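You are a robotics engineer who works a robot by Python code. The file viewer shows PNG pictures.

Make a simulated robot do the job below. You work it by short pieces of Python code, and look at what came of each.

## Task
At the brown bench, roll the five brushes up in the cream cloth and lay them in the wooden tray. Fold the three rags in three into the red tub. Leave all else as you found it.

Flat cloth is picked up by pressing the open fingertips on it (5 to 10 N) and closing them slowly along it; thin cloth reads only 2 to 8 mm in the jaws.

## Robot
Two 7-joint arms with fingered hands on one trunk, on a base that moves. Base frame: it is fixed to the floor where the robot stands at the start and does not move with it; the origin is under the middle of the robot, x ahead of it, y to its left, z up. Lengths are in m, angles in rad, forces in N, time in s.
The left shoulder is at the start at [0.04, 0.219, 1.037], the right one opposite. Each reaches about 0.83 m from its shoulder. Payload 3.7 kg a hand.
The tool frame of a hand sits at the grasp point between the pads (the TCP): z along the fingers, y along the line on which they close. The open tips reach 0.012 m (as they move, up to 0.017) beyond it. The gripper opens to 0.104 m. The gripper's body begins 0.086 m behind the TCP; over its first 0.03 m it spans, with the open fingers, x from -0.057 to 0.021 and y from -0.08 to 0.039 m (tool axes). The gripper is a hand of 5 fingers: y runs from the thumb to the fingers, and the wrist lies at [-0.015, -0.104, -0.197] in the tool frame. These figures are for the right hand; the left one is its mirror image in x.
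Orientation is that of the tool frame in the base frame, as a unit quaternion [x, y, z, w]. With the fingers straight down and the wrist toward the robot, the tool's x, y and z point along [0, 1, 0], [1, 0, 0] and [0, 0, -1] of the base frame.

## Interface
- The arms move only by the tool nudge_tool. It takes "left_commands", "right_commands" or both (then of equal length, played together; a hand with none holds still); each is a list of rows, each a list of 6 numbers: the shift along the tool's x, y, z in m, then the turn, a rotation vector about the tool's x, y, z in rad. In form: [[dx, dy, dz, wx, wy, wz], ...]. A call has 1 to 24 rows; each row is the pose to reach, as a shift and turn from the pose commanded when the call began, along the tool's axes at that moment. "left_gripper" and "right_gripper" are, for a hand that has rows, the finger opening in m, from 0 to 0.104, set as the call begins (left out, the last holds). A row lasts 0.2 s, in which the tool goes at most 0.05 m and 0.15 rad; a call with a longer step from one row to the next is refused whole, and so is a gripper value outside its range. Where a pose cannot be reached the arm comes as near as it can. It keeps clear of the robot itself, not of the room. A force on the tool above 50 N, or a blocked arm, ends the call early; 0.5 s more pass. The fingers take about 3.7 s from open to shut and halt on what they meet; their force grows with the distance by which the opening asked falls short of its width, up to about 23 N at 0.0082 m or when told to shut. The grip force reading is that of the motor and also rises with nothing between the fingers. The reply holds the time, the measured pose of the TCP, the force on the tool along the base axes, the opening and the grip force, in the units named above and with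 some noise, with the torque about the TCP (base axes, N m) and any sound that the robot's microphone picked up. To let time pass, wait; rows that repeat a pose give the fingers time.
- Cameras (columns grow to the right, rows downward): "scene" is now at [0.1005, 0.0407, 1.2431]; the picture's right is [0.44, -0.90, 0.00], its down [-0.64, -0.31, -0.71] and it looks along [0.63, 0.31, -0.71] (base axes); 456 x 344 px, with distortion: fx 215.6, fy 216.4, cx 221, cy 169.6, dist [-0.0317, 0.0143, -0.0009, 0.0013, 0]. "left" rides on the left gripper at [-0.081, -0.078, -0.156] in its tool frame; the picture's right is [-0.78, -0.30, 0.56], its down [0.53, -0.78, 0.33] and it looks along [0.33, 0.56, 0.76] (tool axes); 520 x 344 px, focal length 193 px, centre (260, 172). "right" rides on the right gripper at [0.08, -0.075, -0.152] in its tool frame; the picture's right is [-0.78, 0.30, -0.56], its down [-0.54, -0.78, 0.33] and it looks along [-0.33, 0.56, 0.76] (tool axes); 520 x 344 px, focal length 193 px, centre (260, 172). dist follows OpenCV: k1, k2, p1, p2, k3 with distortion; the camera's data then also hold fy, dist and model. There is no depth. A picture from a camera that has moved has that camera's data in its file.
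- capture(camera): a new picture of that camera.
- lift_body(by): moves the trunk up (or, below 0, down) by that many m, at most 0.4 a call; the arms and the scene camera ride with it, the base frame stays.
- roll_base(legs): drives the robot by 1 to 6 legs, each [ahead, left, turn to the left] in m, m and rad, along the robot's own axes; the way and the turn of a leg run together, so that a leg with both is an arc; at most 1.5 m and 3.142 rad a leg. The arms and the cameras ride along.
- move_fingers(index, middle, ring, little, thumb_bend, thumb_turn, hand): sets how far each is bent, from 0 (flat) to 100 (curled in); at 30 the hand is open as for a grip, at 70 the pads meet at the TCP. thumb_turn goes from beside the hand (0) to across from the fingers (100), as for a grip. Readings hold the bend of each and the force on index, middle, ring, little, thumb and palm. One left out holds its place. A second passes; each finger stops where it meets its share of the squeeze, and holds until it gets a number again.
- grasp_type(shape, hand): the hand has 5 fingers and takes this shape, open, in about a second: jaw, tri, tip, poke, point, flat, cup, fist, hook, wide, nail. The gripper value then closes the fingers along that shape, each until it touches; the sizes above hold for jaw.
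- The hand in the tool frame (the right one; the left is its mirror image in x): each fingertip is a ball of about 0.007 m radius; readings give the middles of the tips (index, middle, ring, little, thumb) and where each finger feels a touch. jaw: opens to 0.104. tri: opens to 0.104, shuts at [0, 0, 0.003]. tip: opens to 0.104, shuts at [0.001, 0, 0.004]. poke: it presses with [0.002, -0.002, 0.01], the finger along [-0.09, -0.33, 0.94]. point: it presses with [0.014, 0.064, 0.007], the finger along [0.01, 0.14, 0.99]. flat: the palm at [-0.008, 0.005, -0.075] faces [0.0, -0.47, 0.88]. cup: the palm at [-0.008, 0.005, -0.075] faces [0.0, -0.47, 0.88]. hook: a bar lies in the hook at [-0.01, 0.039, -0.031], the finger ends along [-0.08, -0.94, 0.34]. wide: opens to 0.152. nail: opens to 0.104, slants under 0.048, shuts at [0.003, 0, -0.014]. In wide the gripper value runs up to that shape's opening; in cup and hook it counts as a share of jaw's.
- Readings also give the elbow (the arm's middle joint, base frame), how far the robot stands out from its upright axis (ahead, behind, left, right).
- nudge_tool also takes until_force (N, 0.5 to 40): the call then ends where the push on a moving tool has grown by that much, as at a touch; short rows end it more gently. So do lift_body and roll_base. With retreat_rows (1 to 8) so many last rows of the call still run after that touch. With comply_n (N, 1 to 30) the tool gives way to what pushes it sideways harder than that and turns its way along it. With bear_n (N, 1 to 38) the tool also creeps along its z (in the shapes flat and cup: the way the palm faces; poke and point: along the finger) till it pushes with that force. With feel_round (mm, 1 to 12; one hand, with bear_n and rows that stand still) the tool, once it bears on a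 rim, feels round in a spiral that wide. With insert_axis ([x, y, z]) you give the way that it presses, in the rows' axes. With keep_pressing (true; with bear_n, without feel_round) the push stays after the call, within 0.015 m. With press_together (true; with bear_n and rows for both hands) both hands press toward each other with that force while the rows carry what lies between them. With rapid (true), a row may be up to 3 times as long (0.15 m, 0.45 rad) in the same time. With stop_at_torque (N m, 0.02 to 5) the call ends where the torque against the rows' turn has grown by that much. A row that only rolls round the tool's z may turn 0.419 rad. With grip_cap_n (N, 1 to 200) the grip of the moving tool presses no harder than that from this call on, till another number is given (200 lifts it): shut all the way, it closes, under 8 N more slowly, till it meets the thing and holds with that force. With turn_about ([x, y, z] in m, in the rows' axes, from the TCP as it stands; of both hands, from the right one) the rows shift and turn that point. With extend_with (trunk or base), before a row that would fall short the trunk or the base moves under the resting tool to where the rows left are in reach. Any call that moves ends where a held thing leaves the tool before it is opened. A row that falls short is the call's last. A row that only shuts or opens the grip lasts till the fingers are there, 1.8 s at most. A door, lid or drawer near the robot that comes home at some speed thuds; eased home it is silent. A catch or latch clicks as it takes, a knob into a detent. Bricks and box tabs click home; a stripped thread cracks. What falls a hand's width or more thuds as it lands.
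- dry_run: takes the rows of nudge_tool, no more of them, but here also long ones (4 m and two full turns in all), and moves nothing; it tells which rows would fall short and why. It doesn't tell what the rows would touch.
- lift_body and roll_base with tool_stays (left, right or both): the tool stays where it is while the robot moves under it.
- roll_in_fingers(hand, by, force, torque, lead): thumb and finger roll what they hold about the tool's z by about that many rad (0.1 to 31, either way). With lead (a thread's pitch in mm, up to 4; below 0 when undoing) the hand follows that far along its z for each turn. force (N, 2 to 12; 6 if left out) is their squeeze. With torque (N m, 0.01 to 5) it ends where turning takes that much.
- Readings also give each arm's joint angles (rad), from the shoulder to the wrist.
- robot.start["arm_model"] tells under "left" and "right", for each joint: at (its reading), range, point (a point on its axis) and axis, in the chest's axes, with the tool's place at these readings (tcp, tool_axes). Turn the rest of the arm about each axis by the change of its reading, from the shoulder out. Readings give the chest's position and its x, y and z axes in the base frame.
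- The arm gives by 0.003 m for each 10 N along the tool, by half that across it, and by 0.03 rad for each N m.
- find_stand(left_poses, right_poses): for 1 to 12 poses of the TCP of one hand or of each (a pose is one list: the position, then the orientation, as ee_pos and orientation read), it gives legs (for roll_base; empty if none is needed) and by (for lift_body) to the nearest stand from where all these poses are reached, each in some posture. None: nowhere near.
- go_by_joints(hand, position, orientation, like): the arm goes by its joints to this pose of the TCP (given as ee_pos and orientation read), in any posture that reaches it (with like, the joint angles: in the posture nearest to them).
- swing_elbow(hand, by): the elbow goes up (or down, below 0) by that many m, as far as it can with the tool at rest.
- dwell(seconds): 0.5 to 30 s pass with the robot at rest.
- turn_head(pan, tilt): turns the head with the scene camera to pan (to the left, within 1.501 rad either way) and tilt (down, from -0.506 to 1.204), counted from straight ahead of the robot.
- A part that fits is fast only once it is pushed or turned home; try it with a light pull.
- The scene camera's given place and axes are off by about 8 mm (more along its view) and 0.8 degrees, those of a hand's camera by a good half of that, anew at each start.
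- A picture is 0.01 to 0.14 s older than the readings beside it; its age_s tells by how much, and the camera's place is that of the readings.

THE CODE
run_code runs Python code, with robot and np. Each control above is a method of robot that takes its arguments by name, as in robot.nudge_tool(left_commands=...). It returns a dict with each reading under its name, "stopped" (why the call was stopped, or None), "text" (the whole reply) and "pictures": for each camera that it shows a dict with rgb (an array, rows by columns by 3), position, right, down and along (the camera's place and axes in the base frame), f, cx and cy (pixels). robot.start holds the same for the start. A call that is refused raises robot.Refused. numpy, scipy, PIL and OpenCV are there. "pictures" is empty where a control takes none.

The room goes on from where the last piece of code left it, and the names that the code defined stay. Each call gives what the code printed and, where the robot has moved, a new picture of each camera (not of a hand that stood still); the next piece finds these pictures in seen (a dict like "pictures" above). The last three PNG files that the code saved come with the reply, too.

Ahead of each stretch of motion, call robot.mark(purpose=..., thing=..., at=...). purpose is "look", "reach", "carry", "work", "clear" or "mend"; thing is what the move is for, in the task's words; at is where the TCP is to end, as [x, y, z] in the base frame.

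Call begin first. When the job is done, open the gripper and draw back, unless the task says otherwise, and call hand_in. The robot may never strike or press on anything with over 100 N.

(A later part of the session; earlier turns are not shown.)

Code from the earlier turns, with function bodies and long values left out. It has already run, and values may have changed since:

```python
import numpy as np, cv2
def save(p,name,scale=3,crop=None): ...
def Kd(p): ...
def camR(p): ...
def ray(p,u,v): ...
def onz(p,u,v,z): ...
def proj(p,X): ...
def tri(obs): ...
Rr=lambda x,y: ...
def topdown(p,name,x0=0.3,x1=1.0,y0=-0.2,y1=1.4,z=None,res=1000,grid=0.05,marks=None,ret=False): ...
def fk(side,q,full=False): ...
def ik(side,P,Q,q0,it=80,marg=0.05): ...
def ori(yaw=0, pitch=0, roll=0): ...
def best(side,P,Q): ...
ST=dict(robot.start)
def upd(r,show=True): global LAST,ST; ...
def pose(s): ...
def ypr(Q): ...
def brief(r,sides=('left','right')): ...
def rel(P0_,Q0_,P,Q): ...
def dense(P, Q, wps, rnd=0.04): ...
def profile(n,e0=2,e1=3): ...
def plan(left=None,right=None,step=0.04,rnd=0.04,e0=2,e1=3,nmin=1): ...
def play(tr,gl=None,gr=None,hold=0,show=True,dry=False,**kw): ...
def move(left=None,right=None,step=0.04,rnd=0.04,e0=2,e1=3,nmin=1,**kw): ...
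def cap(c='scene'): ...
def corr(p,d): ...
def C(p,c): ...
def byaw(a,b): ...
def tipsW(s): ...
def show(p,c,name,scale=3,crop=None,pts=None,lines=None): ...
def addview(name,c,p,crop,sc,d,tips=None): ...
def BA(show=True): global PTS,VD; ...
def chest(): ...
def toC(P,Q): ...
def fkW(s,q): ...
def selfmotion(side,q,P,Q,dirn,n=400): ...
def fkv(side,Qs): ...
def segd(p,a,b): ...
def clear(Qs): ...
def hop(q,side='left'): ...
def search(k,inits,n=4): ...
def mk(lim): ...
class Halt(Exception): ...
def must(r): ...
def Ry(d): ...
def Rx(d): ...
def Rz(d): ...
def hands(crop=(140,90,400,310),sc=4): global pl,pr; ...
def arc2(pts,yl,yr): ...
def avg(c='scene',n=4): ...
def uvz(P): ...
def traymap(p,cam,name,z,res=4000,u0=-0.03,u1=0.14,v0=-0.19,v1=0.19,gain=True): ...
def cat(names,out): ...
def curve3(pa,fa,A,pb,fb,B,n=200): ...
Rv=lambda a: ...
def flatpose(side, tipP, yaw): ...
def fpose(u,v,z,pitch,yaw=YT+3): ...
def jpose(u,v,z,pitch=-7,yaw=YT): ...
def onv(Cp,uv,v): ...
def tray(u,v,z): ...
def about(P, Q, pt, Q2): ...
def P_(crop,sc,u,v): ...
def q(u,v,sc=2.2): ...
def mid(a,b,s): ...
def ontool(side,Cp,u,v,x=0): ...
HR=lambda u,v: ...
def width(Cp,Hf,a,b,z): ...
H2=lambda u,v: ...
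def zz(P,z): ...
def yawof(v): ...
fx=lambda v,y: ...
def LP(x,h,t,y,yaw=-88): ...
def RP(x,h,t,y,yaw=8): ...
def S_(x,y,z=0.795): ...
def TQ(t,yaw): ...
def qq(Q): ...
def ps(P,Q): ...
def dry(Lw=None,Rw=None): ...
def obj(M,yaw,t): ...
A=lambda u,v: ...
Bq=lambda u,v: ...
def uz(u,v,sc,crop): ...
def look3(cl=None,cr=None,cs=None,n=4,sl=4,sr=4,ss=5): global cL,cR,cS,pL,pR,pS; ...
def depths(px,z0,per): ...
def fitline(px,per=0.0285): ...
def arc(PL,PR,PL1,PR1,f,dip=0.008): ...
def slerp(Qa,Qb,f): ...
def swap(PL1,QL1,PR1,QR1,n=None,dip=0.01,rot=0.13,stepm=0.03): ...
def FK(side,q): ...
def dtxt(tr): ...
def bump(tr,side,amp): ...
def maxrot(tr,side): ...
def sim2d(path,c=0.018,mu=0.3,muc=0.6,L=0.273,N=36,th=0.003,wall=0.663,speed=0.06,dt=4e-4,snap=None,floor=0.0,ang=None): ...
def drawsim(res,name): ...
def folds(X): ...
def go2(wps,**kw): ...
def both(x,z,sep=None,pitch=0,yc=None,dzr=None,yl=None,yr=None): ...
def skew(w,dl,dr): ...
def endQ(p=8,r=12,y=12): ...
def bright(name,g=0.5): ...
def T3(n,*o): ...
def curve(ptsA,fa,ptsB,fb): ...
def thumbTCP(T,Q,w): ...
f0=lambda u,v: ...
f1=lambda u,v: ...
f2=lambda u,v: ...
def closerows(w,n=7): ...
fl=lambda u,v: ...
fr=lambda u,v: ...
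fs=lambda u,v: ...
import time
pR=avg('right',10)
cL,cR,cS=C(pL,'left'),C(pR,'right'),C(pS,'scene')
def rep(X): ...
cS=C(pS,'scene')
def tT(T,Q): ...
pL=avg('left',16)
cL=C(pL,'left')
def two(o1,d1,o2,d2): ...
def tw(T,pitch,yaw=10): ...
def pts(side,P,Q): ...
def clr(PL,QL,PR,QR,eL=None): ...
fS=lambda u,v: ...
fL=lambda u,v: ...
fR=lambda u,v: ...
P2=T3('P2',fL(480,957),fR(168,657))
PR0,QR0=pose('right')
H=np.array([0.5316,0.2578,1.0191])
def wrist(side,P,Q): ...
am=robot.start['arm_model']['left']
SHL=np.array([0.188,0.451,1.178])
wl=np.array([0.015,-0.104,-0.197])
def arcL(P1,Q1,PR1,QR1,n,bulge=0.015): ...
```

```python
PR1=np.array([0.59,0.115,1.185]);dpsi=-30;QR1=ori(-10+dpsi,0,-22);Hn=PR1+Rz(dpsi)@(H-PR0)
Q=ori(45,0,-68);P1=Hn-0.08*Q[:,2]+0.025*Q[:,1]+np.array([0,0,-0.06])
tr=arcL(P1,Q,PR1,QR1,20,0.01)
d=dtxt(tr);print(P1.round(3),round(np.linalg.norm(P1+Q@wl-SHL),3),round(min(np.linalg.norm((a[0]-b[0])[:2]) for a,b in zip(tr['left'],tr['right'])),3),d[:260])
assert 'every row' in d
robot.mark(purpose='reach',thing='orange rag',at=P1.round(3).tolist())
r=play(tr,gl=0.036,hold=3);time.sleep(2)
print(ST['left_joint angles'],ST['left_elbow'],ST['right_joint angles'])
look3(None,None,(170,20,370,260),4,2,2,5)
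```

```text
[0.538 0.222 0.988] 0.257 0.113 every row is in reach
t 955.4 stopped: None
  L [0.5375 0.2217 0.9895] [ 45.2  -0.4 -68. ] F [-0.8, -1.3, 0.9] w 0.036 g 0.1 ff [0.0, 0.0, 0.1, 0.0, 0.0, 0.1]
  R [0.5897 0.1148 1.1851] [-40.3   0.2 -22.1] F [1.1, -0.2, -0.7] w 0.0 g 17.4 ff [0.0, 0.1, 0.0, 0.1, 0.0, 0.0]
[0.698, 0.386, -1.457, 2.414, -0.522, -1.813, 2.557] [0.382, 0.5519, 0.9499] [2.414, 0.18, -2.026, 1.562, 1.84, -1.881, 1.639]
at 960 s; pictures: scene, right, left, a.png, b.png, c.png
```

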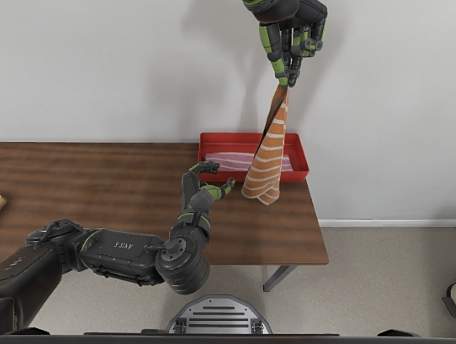

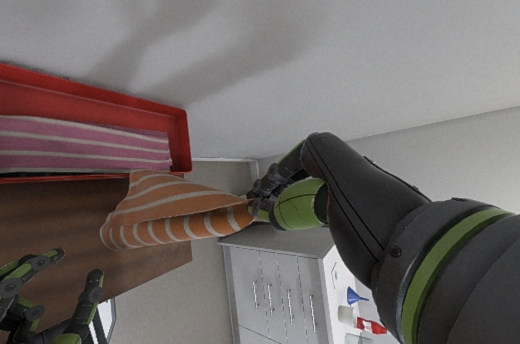

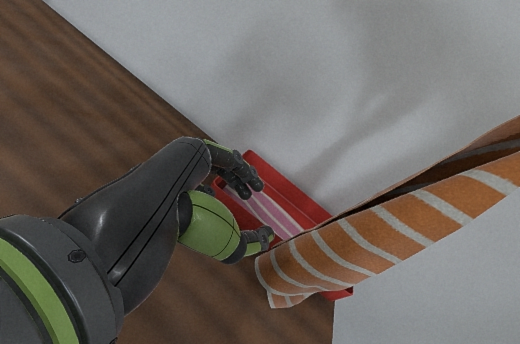

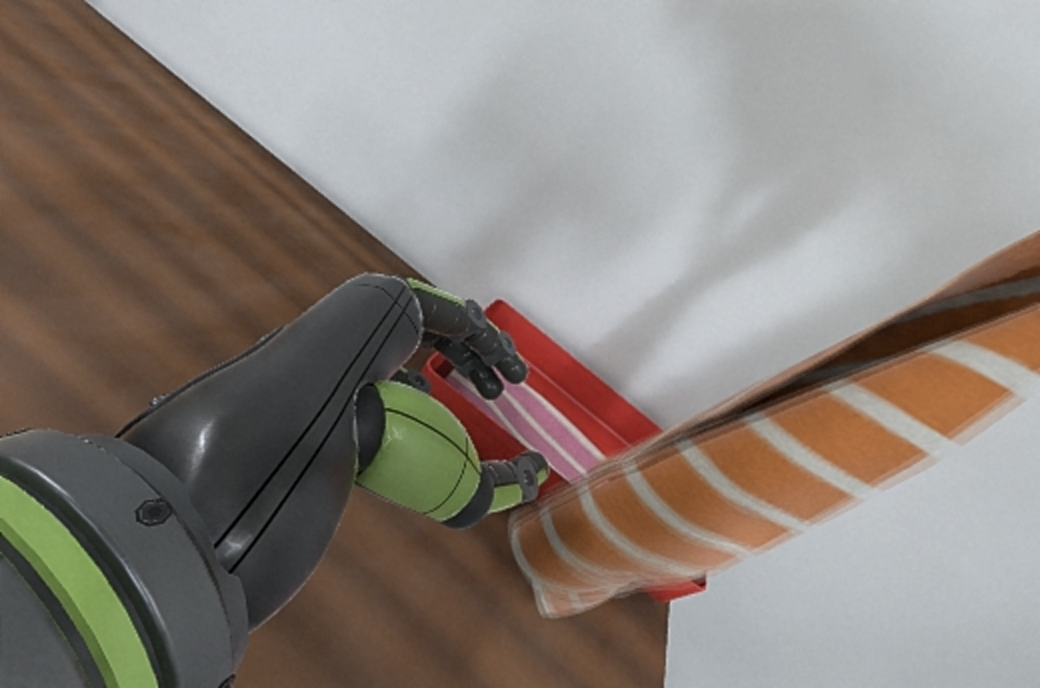

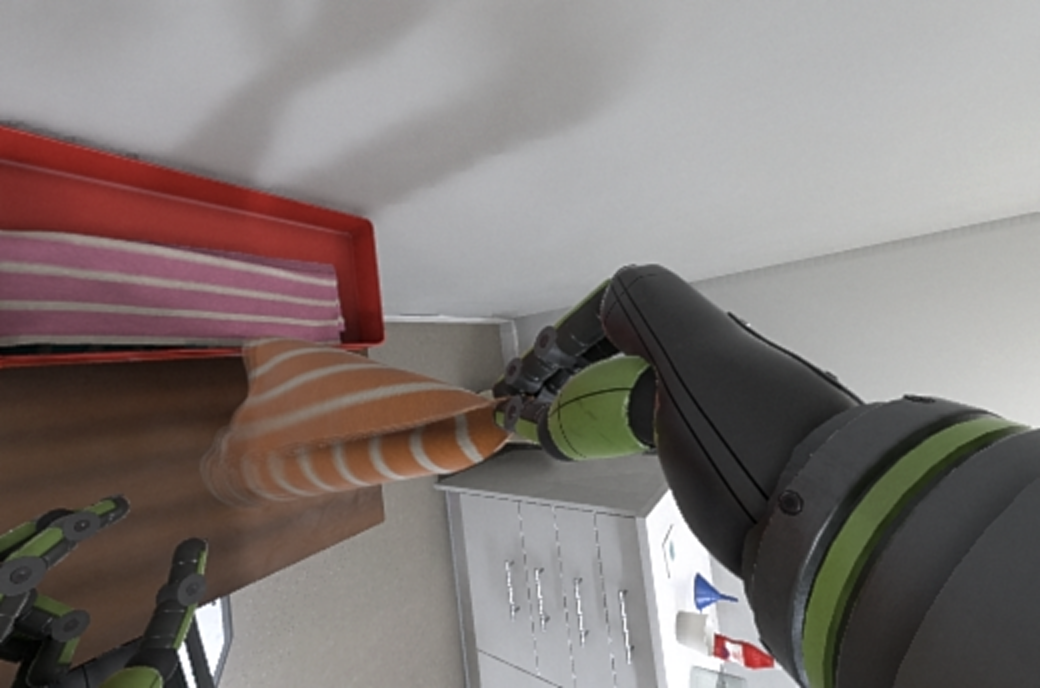

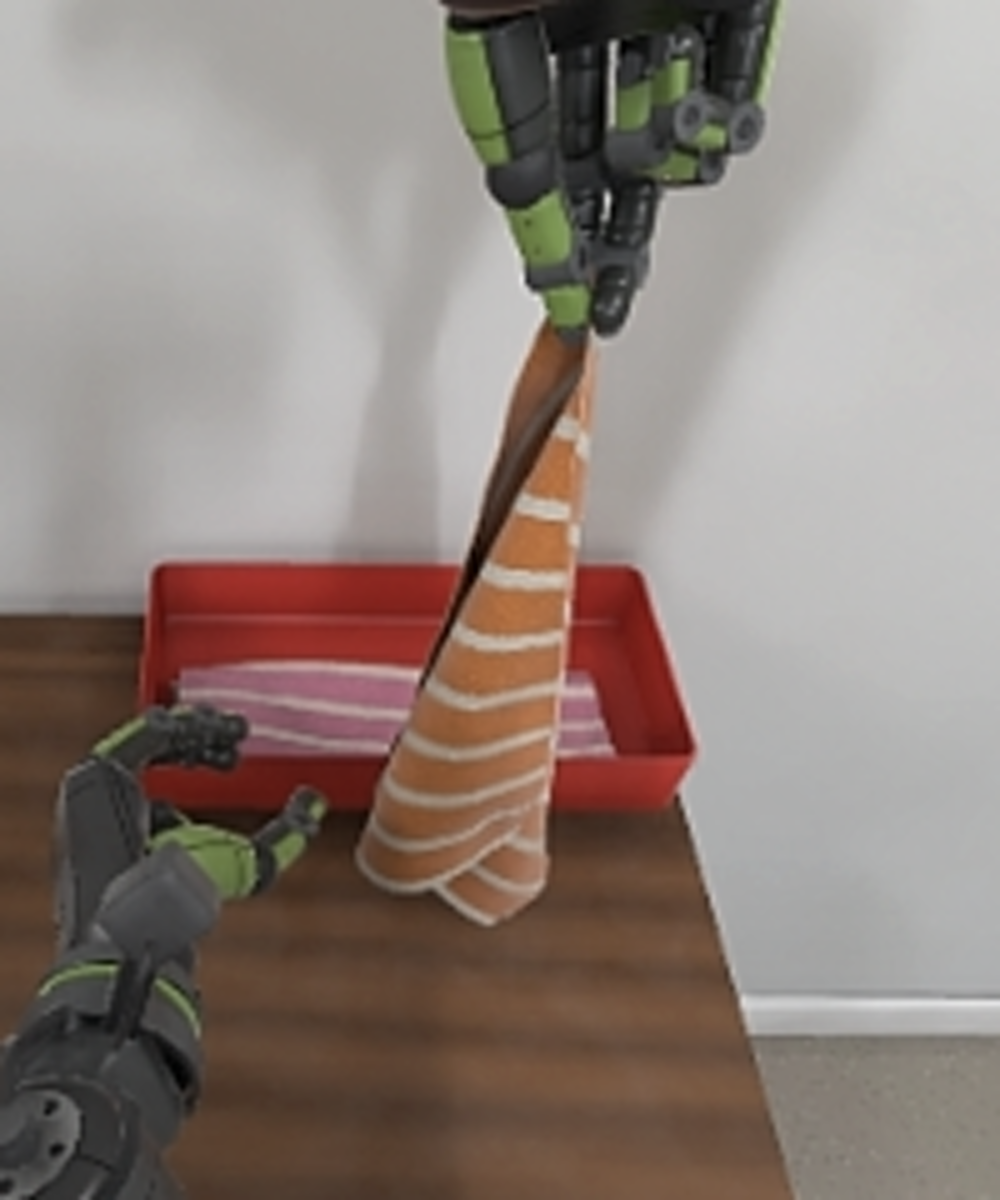

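```python
time.sleep(2)
look3((240,110,520,320),(85,160,265,260),(230,70,310,215),6,5,7,8)
```

```text
at 960 s; pictures: a.png, b.png, c.png
```

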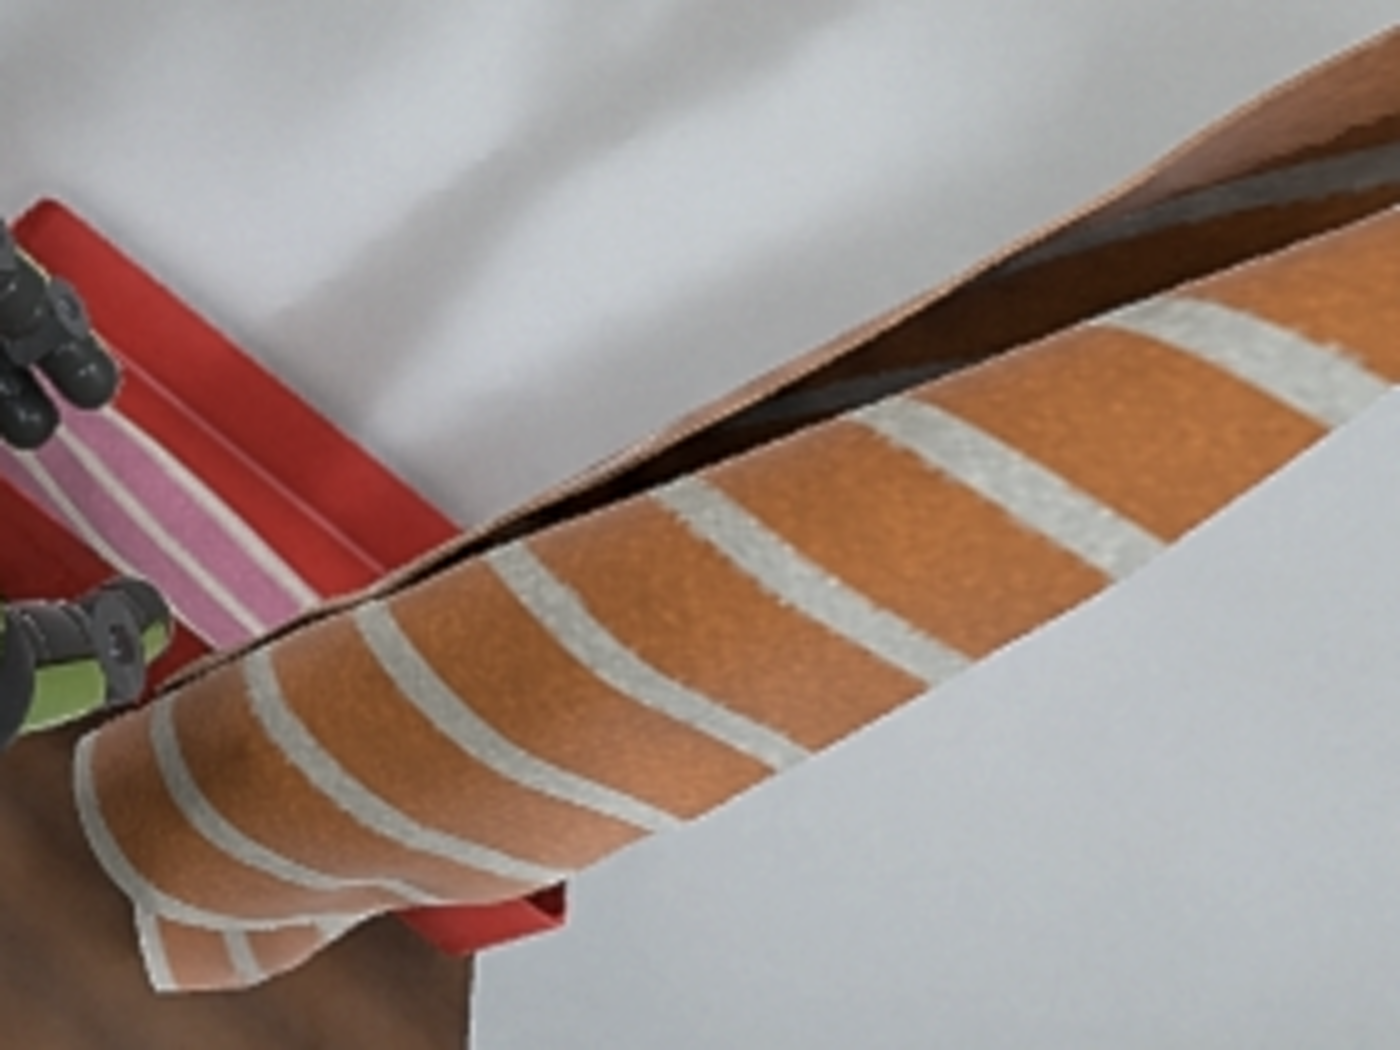

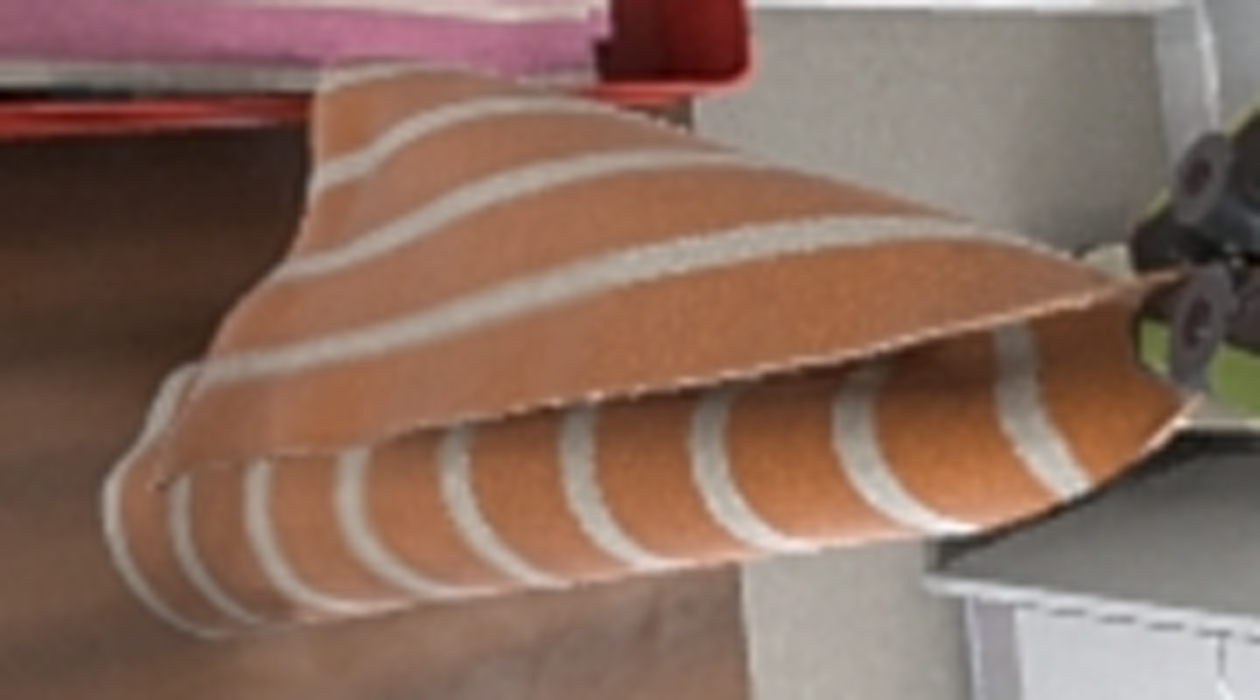

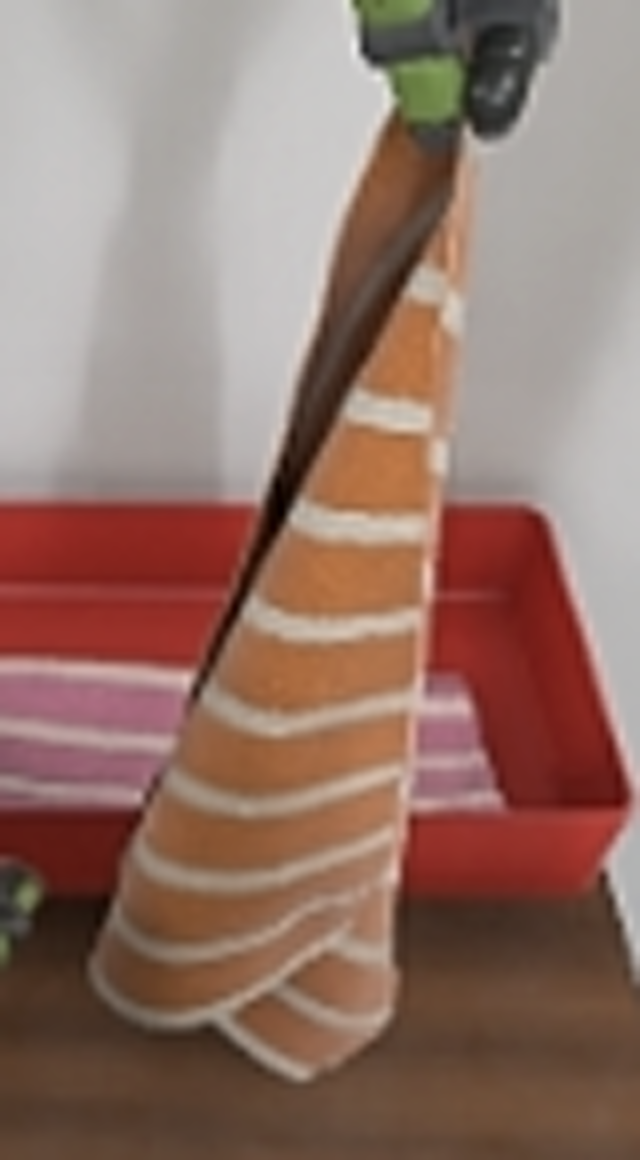

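```python
fS=lambda u,v:(cS,*uz(u,v,8,(230,70)))
fL=lambda u,v:(cL,*uz(u,v,5,(240,110)))
fR=lambda u,v:(cR,*uz(u,v,7,(85,160)))
Rh=[(160,488),(190,467),(250,460),(300,455),(400,435),(550,408),(700,382),(850,355),(1000,315)]
Lh=[(140,712),(160,692),(250,645),(400,572),(560,497),(700,425),(850,345),(1000,255),(1130,180),(1250,105),(1400,25)]
print('hem R-L');curve(Rh,fR,Lh,fL)
Sh=[(125,850),(150,790),(190,695),(235,580),(280,450),(320,310),(350,200),(395,105)]
print('hem R-S');curve(Rh,fR,Sh,fS)
print('cone stripes near slot')
for nm,Lp,Rp in (('s8',[(1130,320),(1200,335),(1280,370),(1350,405)],[(1010,330),(1015,400),(1040,460),(1075,490)]),('s7',[(880,410),(950,440),(1030,490),(1120,555)],[(865,370),(853,420),(870,470),(920,515),(960,527)]),('s6',[(675,492),(740,540),(820,600),(930,665)],[(712,395),(705,450),(730,510),(790,545)]),('s5',[(505,555),(560,615),(650,690),(780,755)],[(578,412),(580,470),(605,530),(660,565)]),('s4',[(370,612),(420,690),(500,755),(650,820)],[(457,430),(458,490),(490,550),(550,582)]),('s2',[(160,705),(170,770),(230,840),(320,880)],[(258,465),(258,520),(290,580),(350,608)])):
    print(nm);curve(Lp,fL,Rp,fR)
```

```text
hem R-L
   (160, 488) [0.5604 0.1675 0.919 ] 0.0006 0.0
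   (190, 467) [0.5651 0.1654 0.9296] 0.0 1.14
   (250, 460) [0.567  0.1619 0.9539] 0.0 1.91
   (300, 455) [0.5682 0.159  0.9726] 0.0001 2.34
   (400, 435) [0.572  0.1525 1.0034] 0.0001 3.11
   (550, 408) [0.5767 0.144  1.046 ] 0.0001 4.35
   (700, 382) [0.581  0.1379 1.0856] 0.0 5.82
   (850, 355) [0.5852 0.1342 1.1219] 0.0001 7.46
   (1000, 315) [0.5905 0.1303 1.1527] 0.0 9.4
hem R-S
   (160, 488) [0.5642 0.1707 0.9428] 0.004 0.0
   (190, 467) [0.5667 0.1676 0.9407] 0.0011 0.0
   (250, 460) [0.5676 0.1635 0.9588] 0.0 0.61
   (300, 455) [0.5687 0.1603 0.9759] 0.0001 1.15
   (400, 435) [0.5726 0.154  1.0074] 0.0001 1.99
   (550, 408) [0.5773 0.1462 1.0502] 0.0001 3.02
   (700, 382) [0.5815 0.1406 1.0897] 0.0001 3.98
   (850, 355) [0.5857 0.1372 1.126 ] 0.0001 4.92
   (1000, 315) [0.591  0.1338 1.1562] 0.0001 6.04
cone stripes near slot
s8
   (1130, 320) [0.5864 0.1069 1.122 ] 0.0067 0.0
   (1200, 335) [0.5848 0.1037 1.1238] 0.0029 0.0
   (1280, 370) [0.5771 0.1014 1.1249] 0.0 0.5
   (1350, 405) [0.5658 0.1014 1.1269] 0.0 1.48
s7
   (880, 410) [0.5806 0.1165 1.0899] 0.0088 0.0
   (950, 440) [0.5788 0.1111 1.0909] 0.0038 0.0
   (1030, 490) [0.5646 0.1114 1.0936] 0.0 1.43
   (1120, 555) [0.5526 0.1058 1.097 ] 0.0 2.65
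s6
   (675, 492) [0.5763 0.1257 1.0551] 0.0083 0.0
   (740, 540) [0.5741 0.1179 1.054 ] 0.0021 0.0
   (820, 600) [0.5523 0.1198 1.0633] 0.0 1.99
   (930, 665) [0.543  0.1107 1.0699] 0.001 3.0
s5
   (505, 555) [0.5734 0.1348 1.0213] 0.0083 0.0
   (560, 615) [0.571  0.125  1.0172] 0.0015 0.0
   (650, 690) [0.5445 0.1244 1.034 ] 0.0 2.41
   (780, 755) [0.5374 0.1167 1.043 ] 0.0061 3.0
s4
   (370, 612) [0.5699 0.143  0.9884] 0.0075 0.0
   (420, 690) [0.5617 0.1335 0.9845] 0.0 0.47
   (500, 755) [0.5383 0.1305 1.0057] 0.0 2.66
   (650, 820) [0.533  0.1228 1.0189] 0.0099 3.0
s2
   (160, 705) [0.5624 0.158  0.9254] 0.0065 0.0
   (170, 770) [0.5598 0.1476 0.9089] 0.0018 0.0
   (230, 840) [0.531  0.1455 0.943 ] 0.0 2.62
   (320, 880) [0.5277 0.1386 0.9563] 0.0072 3.0
at 960 s; pictures: none, as the robot has not moved
```

```python
WL=0.036;QLs=ori(45,0,-68)
def ts(T,Q=None): 
    Q=QLs if Q is None else Q;return (thumbTCP(T,Q,WL),Q)
Lw=[ts([0.556,0.139,1.087])]
print(dtxt(plan(Lw+[ts([0.592,0.124,1.086]),ts([0.585,0.1425,1.003]),ts([0.577,0.157,0.92])],None,0.02)))
print([(float(a),b,c) for a,b,c in clr(*ts([0.592,0.124,1.086]),*pose('right'))])
robot.mark(purpose='reach',thing='orange rag',at=Lw[0][0].round(3).tolist())
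r=move(left=Lw,step=0.018,hold=1);print(tipsW('left')[4].round(4),ST['left_joint angles'])
look3((200,110,420,320),(60,150,265,290),(215,70,310,215),6,5,6,8)
```

```text
every row is in reach
[(0.056, 7, 2), (0.058, 7, 1), (0.062, 7, 4)]
t 961.9 stopped: None
  L [0.5722 0.1591 1.0888] [ 44.7   0.4 -68. ] F [-0.9, -1.1, 0.6] w 0.036 g 0.1 ff [0.0, 0.1, 0.0, 0.0, 0.0, 0.1]
[0.5565 0.1395 1.0873] [0.757, 0.0, -1.138, 2.278, -0.438, -1.92, 2.185]
at 963 s; pictures: scene, left, a.png, b.png, c.png
```

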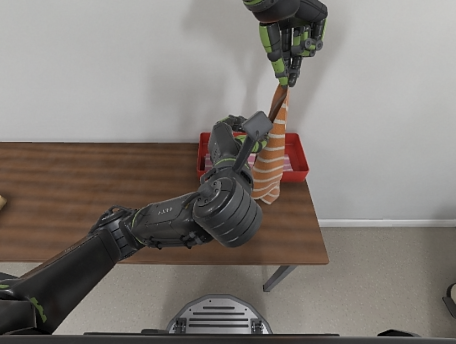

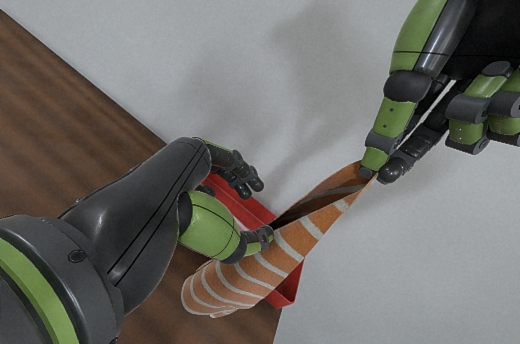

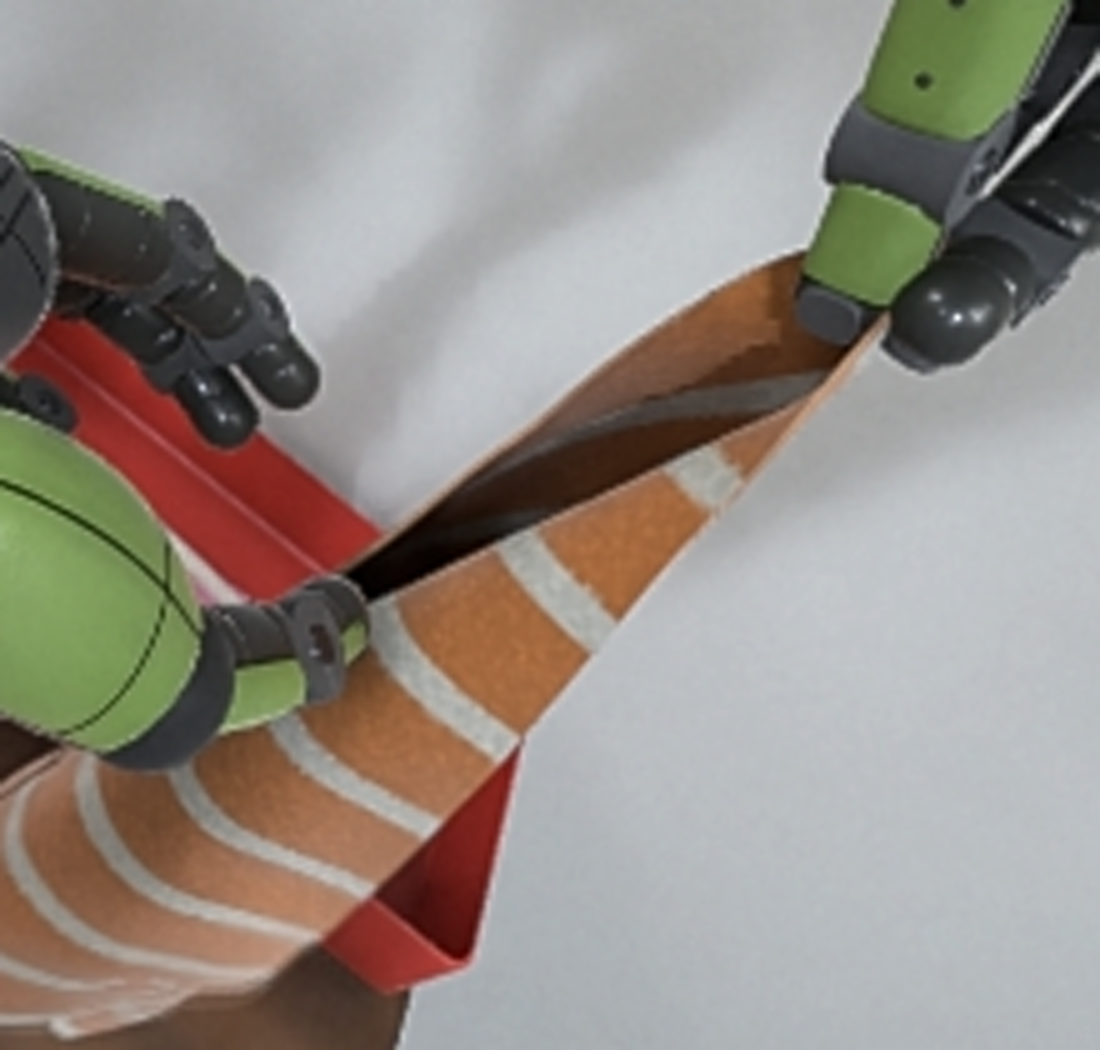

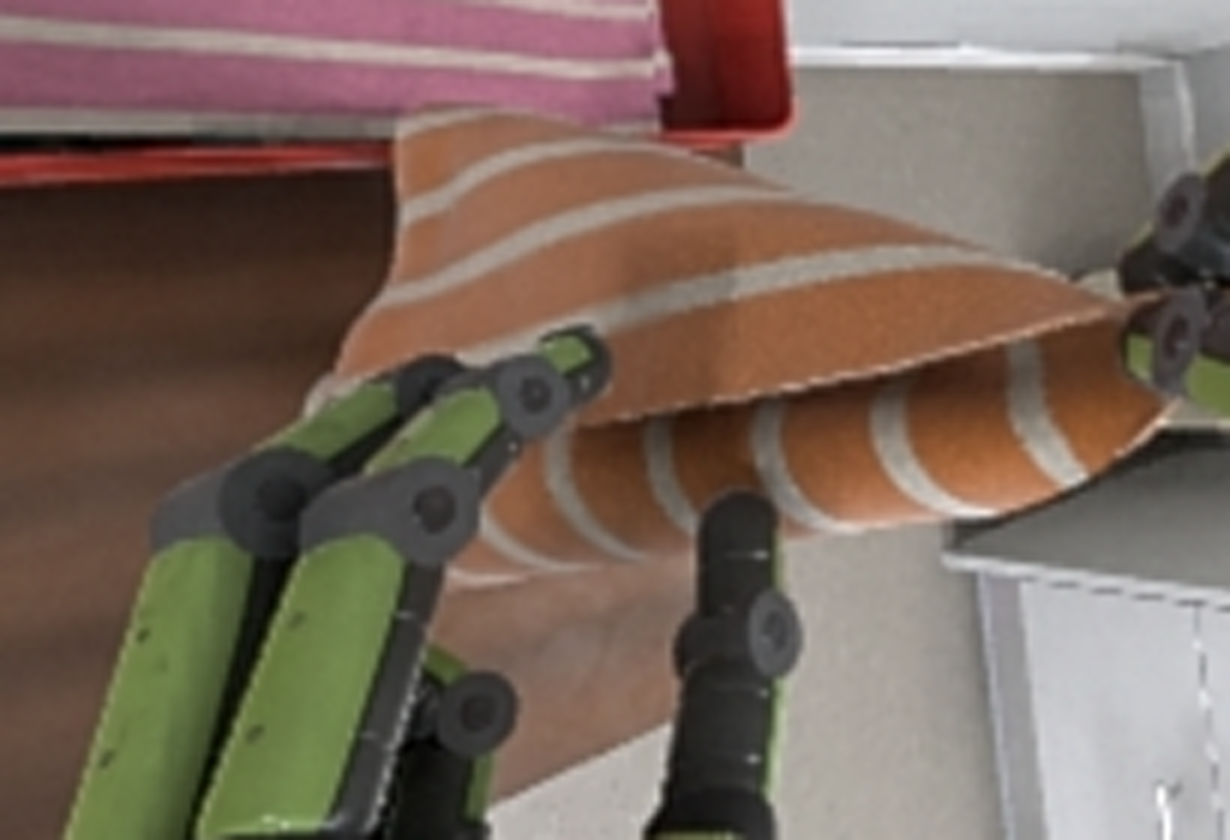

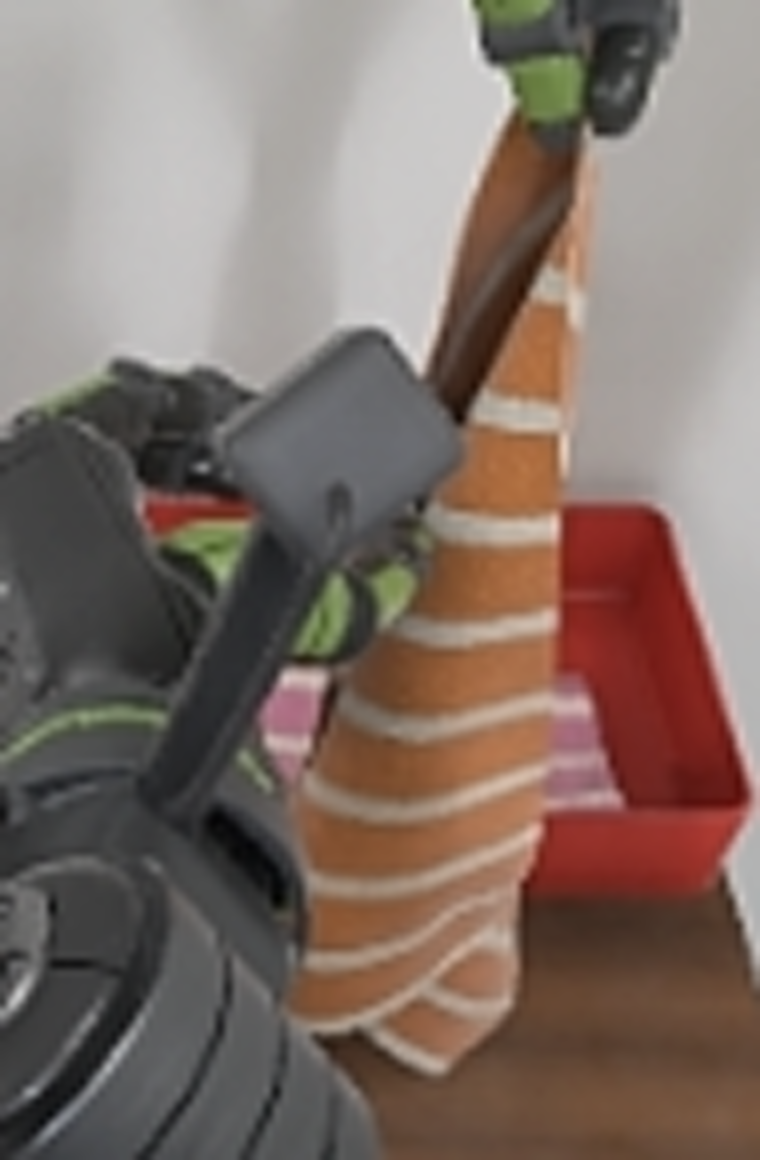

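```python
hem=[(0.5852,0.1342,1.1219),(0.581,0.1379,1.0856),(0.5767,0.144,1.046)]
path=[tipsW('left')[4],(0.578,0.1275,1.092),(0.595,0.121,1.092)]
show(pL,'left','a.png',10,(240,170,350,265),pts=hem+path)
show(pR,'right','b.png',10,(150,180,250,260),pts=hem+path)
```

```text
at 963 s; pictures: a.png, b.png
```

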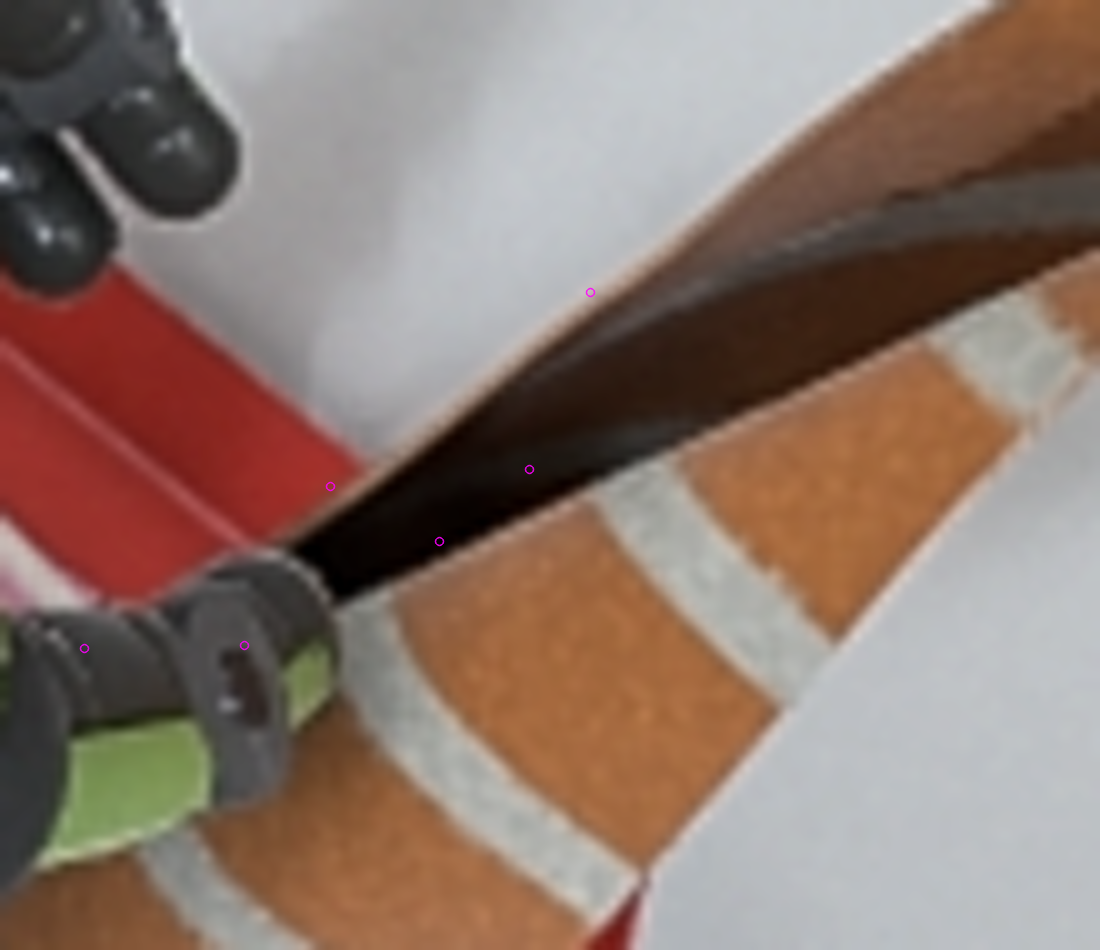

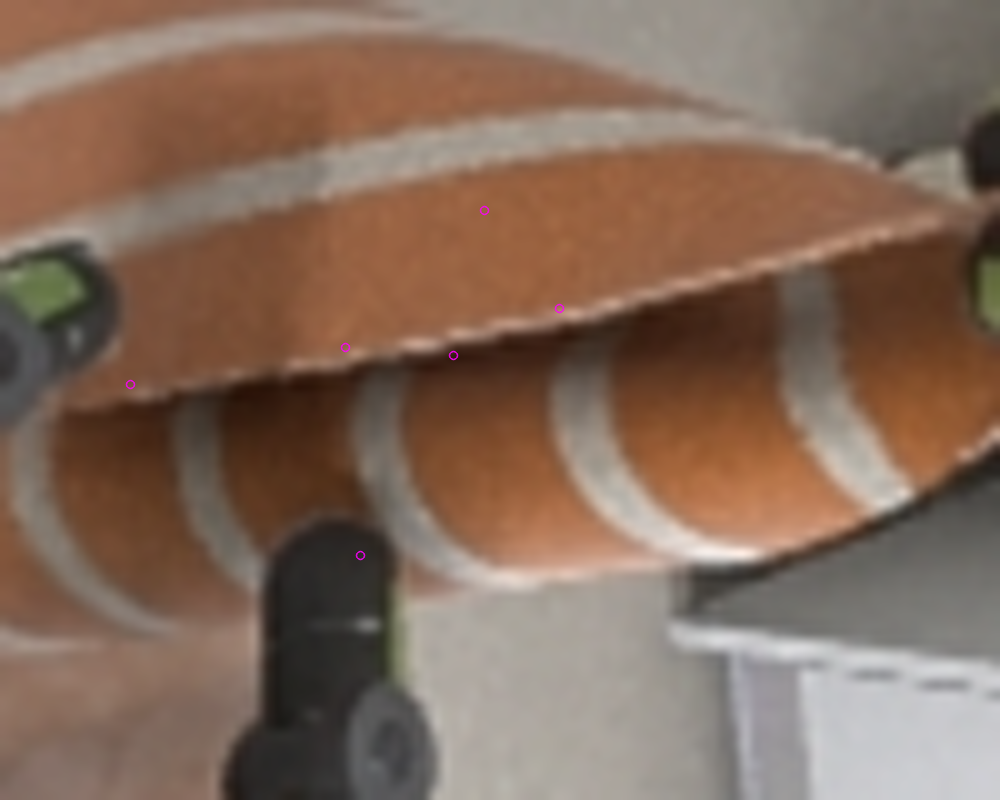

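```python
Lw=[ts([0.578,0.1265,1.094]),ts([0.597,0.123,1.092]),ts([0.593,0.136,1.046])]
robot.mark(purpose='reach',thing='orange rag',at=Lw[-1][0].round(3).tolist())
r=move(left=Lw,step=0.009,rnd=0.008,hold=1);print(tipsW('left')[4].round(4),ST['left_joint angles'])
look3((160,110,420,330),(60,150,265,290),(215,70,310,215),4,5,6,8)
```

```text
t 966.1 stopped: None
  L [0.6084 0.1561 1.0466] [ 45.6  -0.7 -68.3] F [-0.9, -1.1, 0.6] w 0.036 g 0.0 ff [0.0, 0.0, 0.0, 0.1, 0.1, 0.0]
[0.5927 0.1365 1.0453] [0.7, 0.082, -1.136, 2.157, -0.431, -1.712, 2.279]
at 970 s; pictures: scene, left, a.png, b.png, c.png
```

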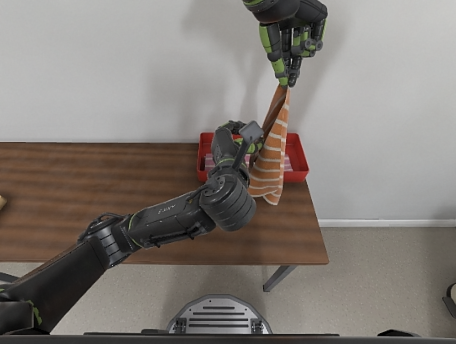

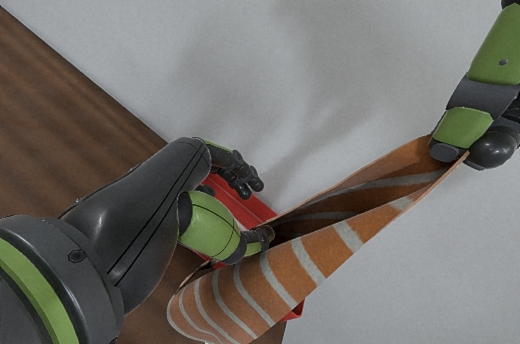

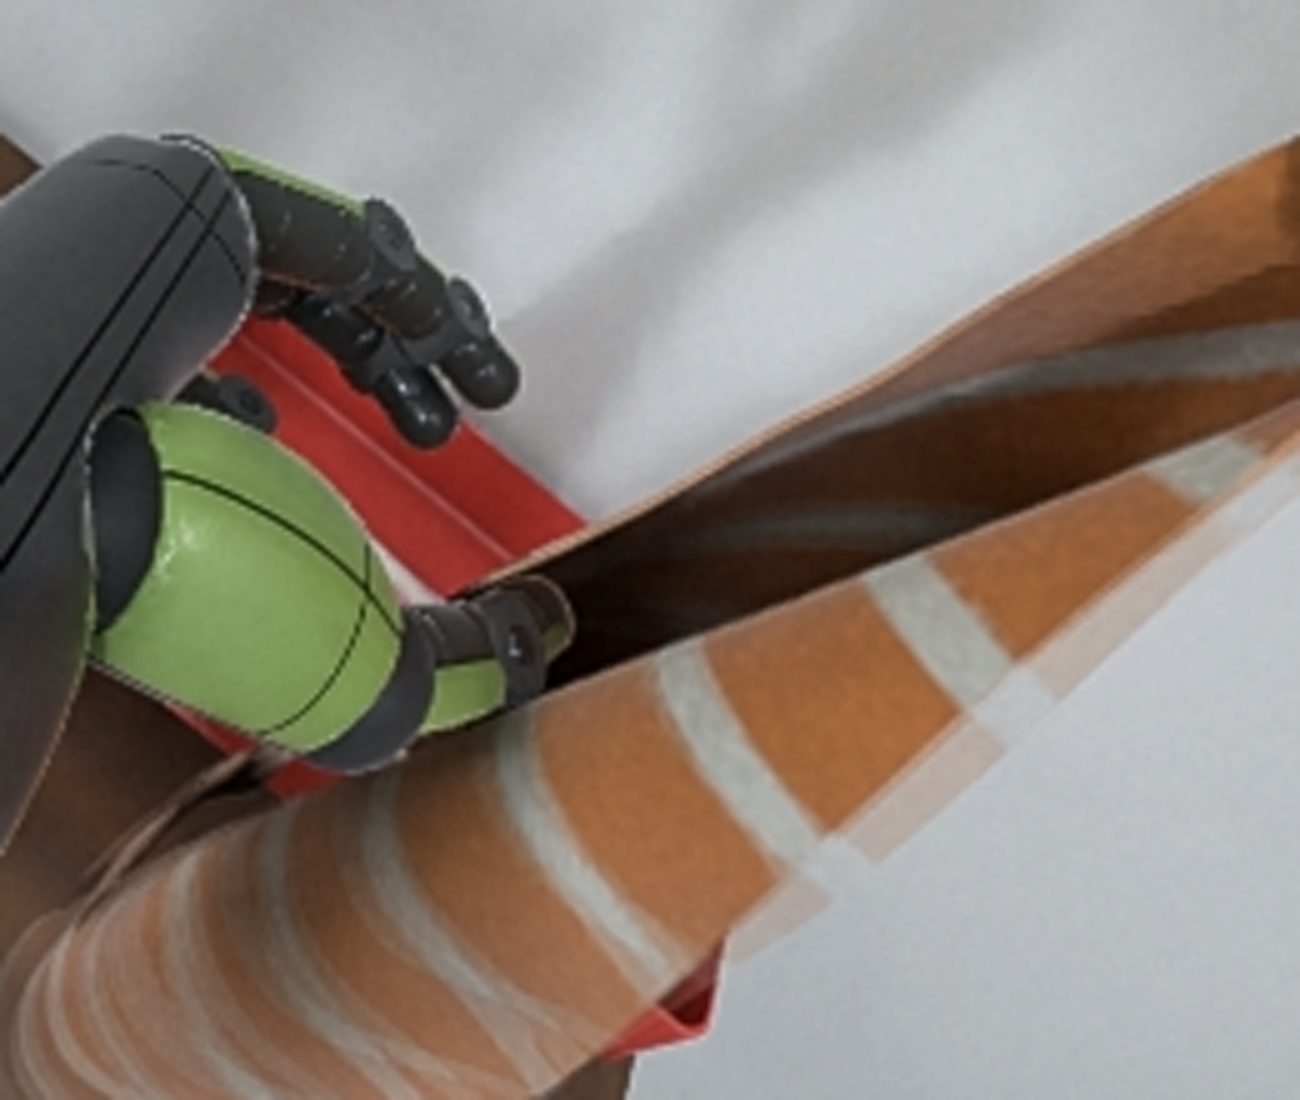

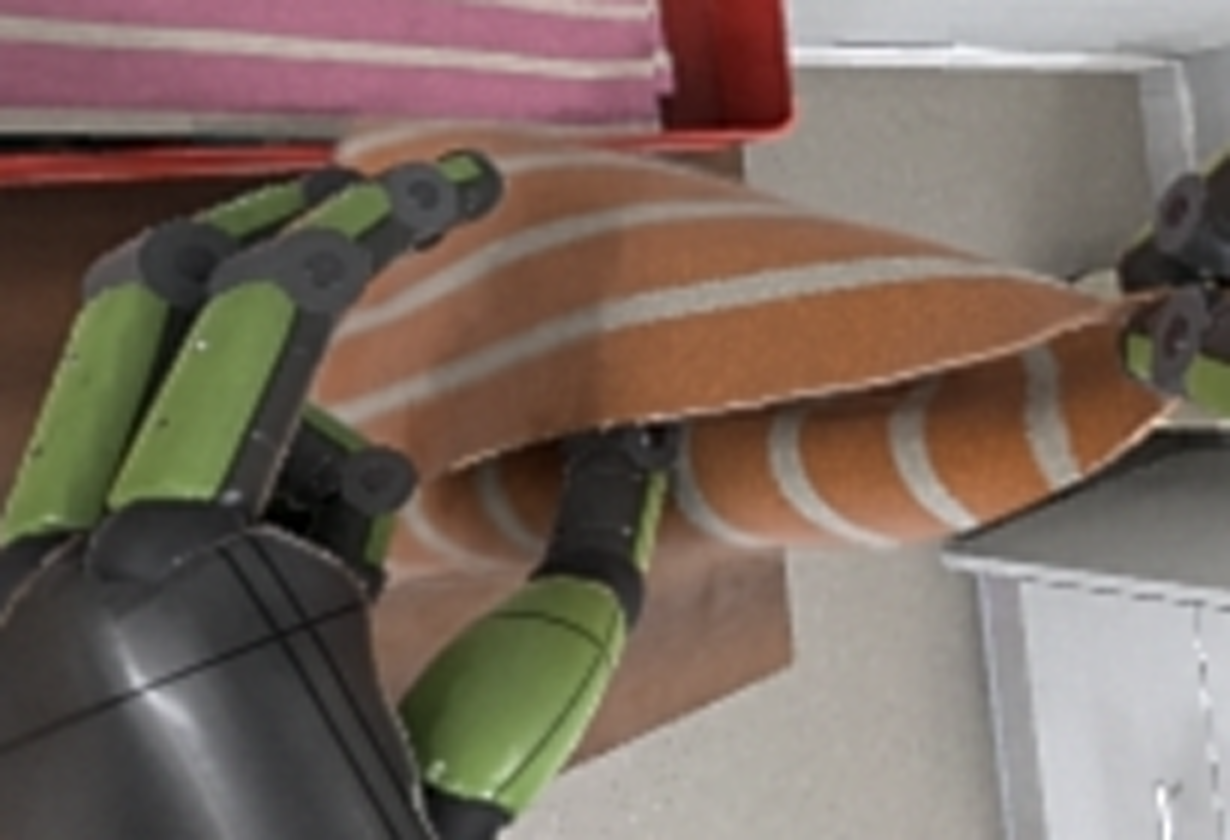

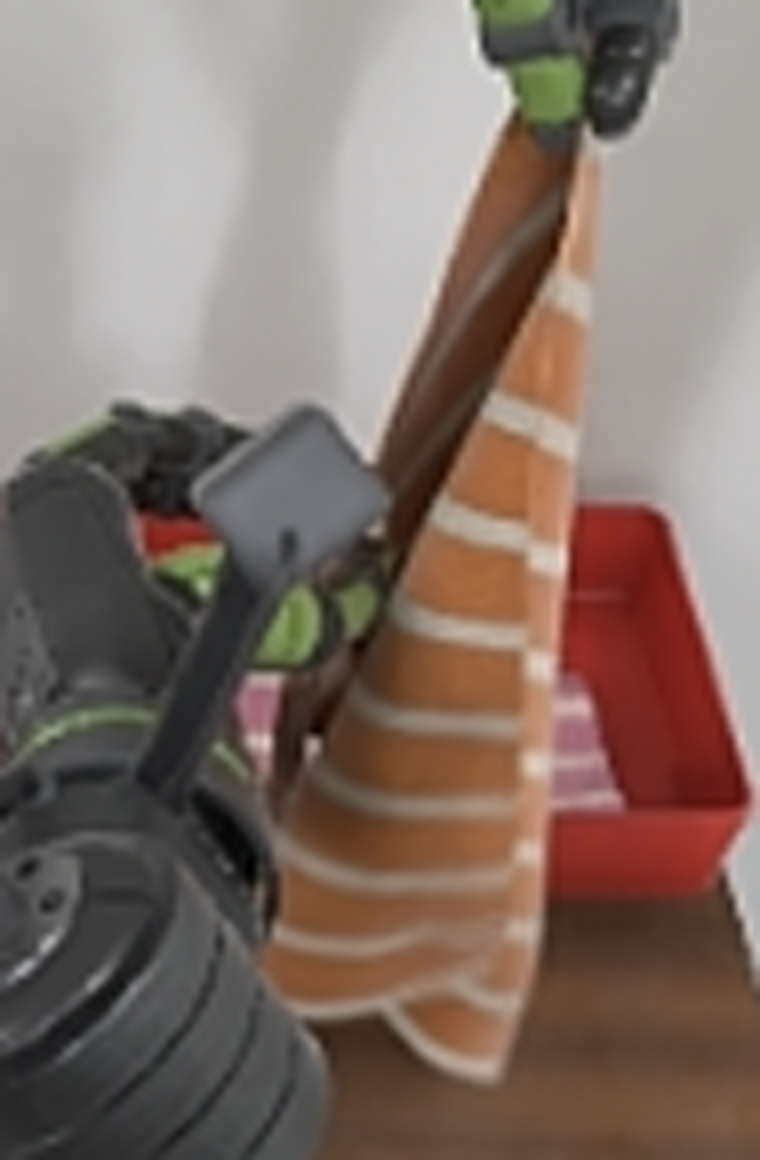

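```python
Lw=[ts([0.584,0.150,1.0]),ts([0.574,0.166,0.948])]
robot.mark(purpose='reach',thing='orange rag',at=Lw[-1][0].round(3).tolist())
r=move(left=Lw,step=0.012,rnd=0.01,hold=2);print(tipsW('left')[4].round(4),ST['left_joint angles'],ST['left_elbow']);time.sleep(1.5)
look3((180,130,380,330),(40,170,200,290),(200,120,310,215),4,6,8,10)
```

```text
t 973.0 stopped: None
  L [0.5898 0.1868 0.9495] [ 45.   -0.1 -67.8] F [-0.9, -1.1, 0.7] w 0.036 g 0.0 ff [0.1, 0.1, 0.0, 0.0, 0.0, 0.0]
[0.574  0.1672 0.9481] [0.522, 0.283, -1.262, 2.142, -0.583, -1.524, 2.471] [0.347, 0.5209, 0.9128]
at 973 s; pictures: scene, left, a.png, b.png, c.png
```

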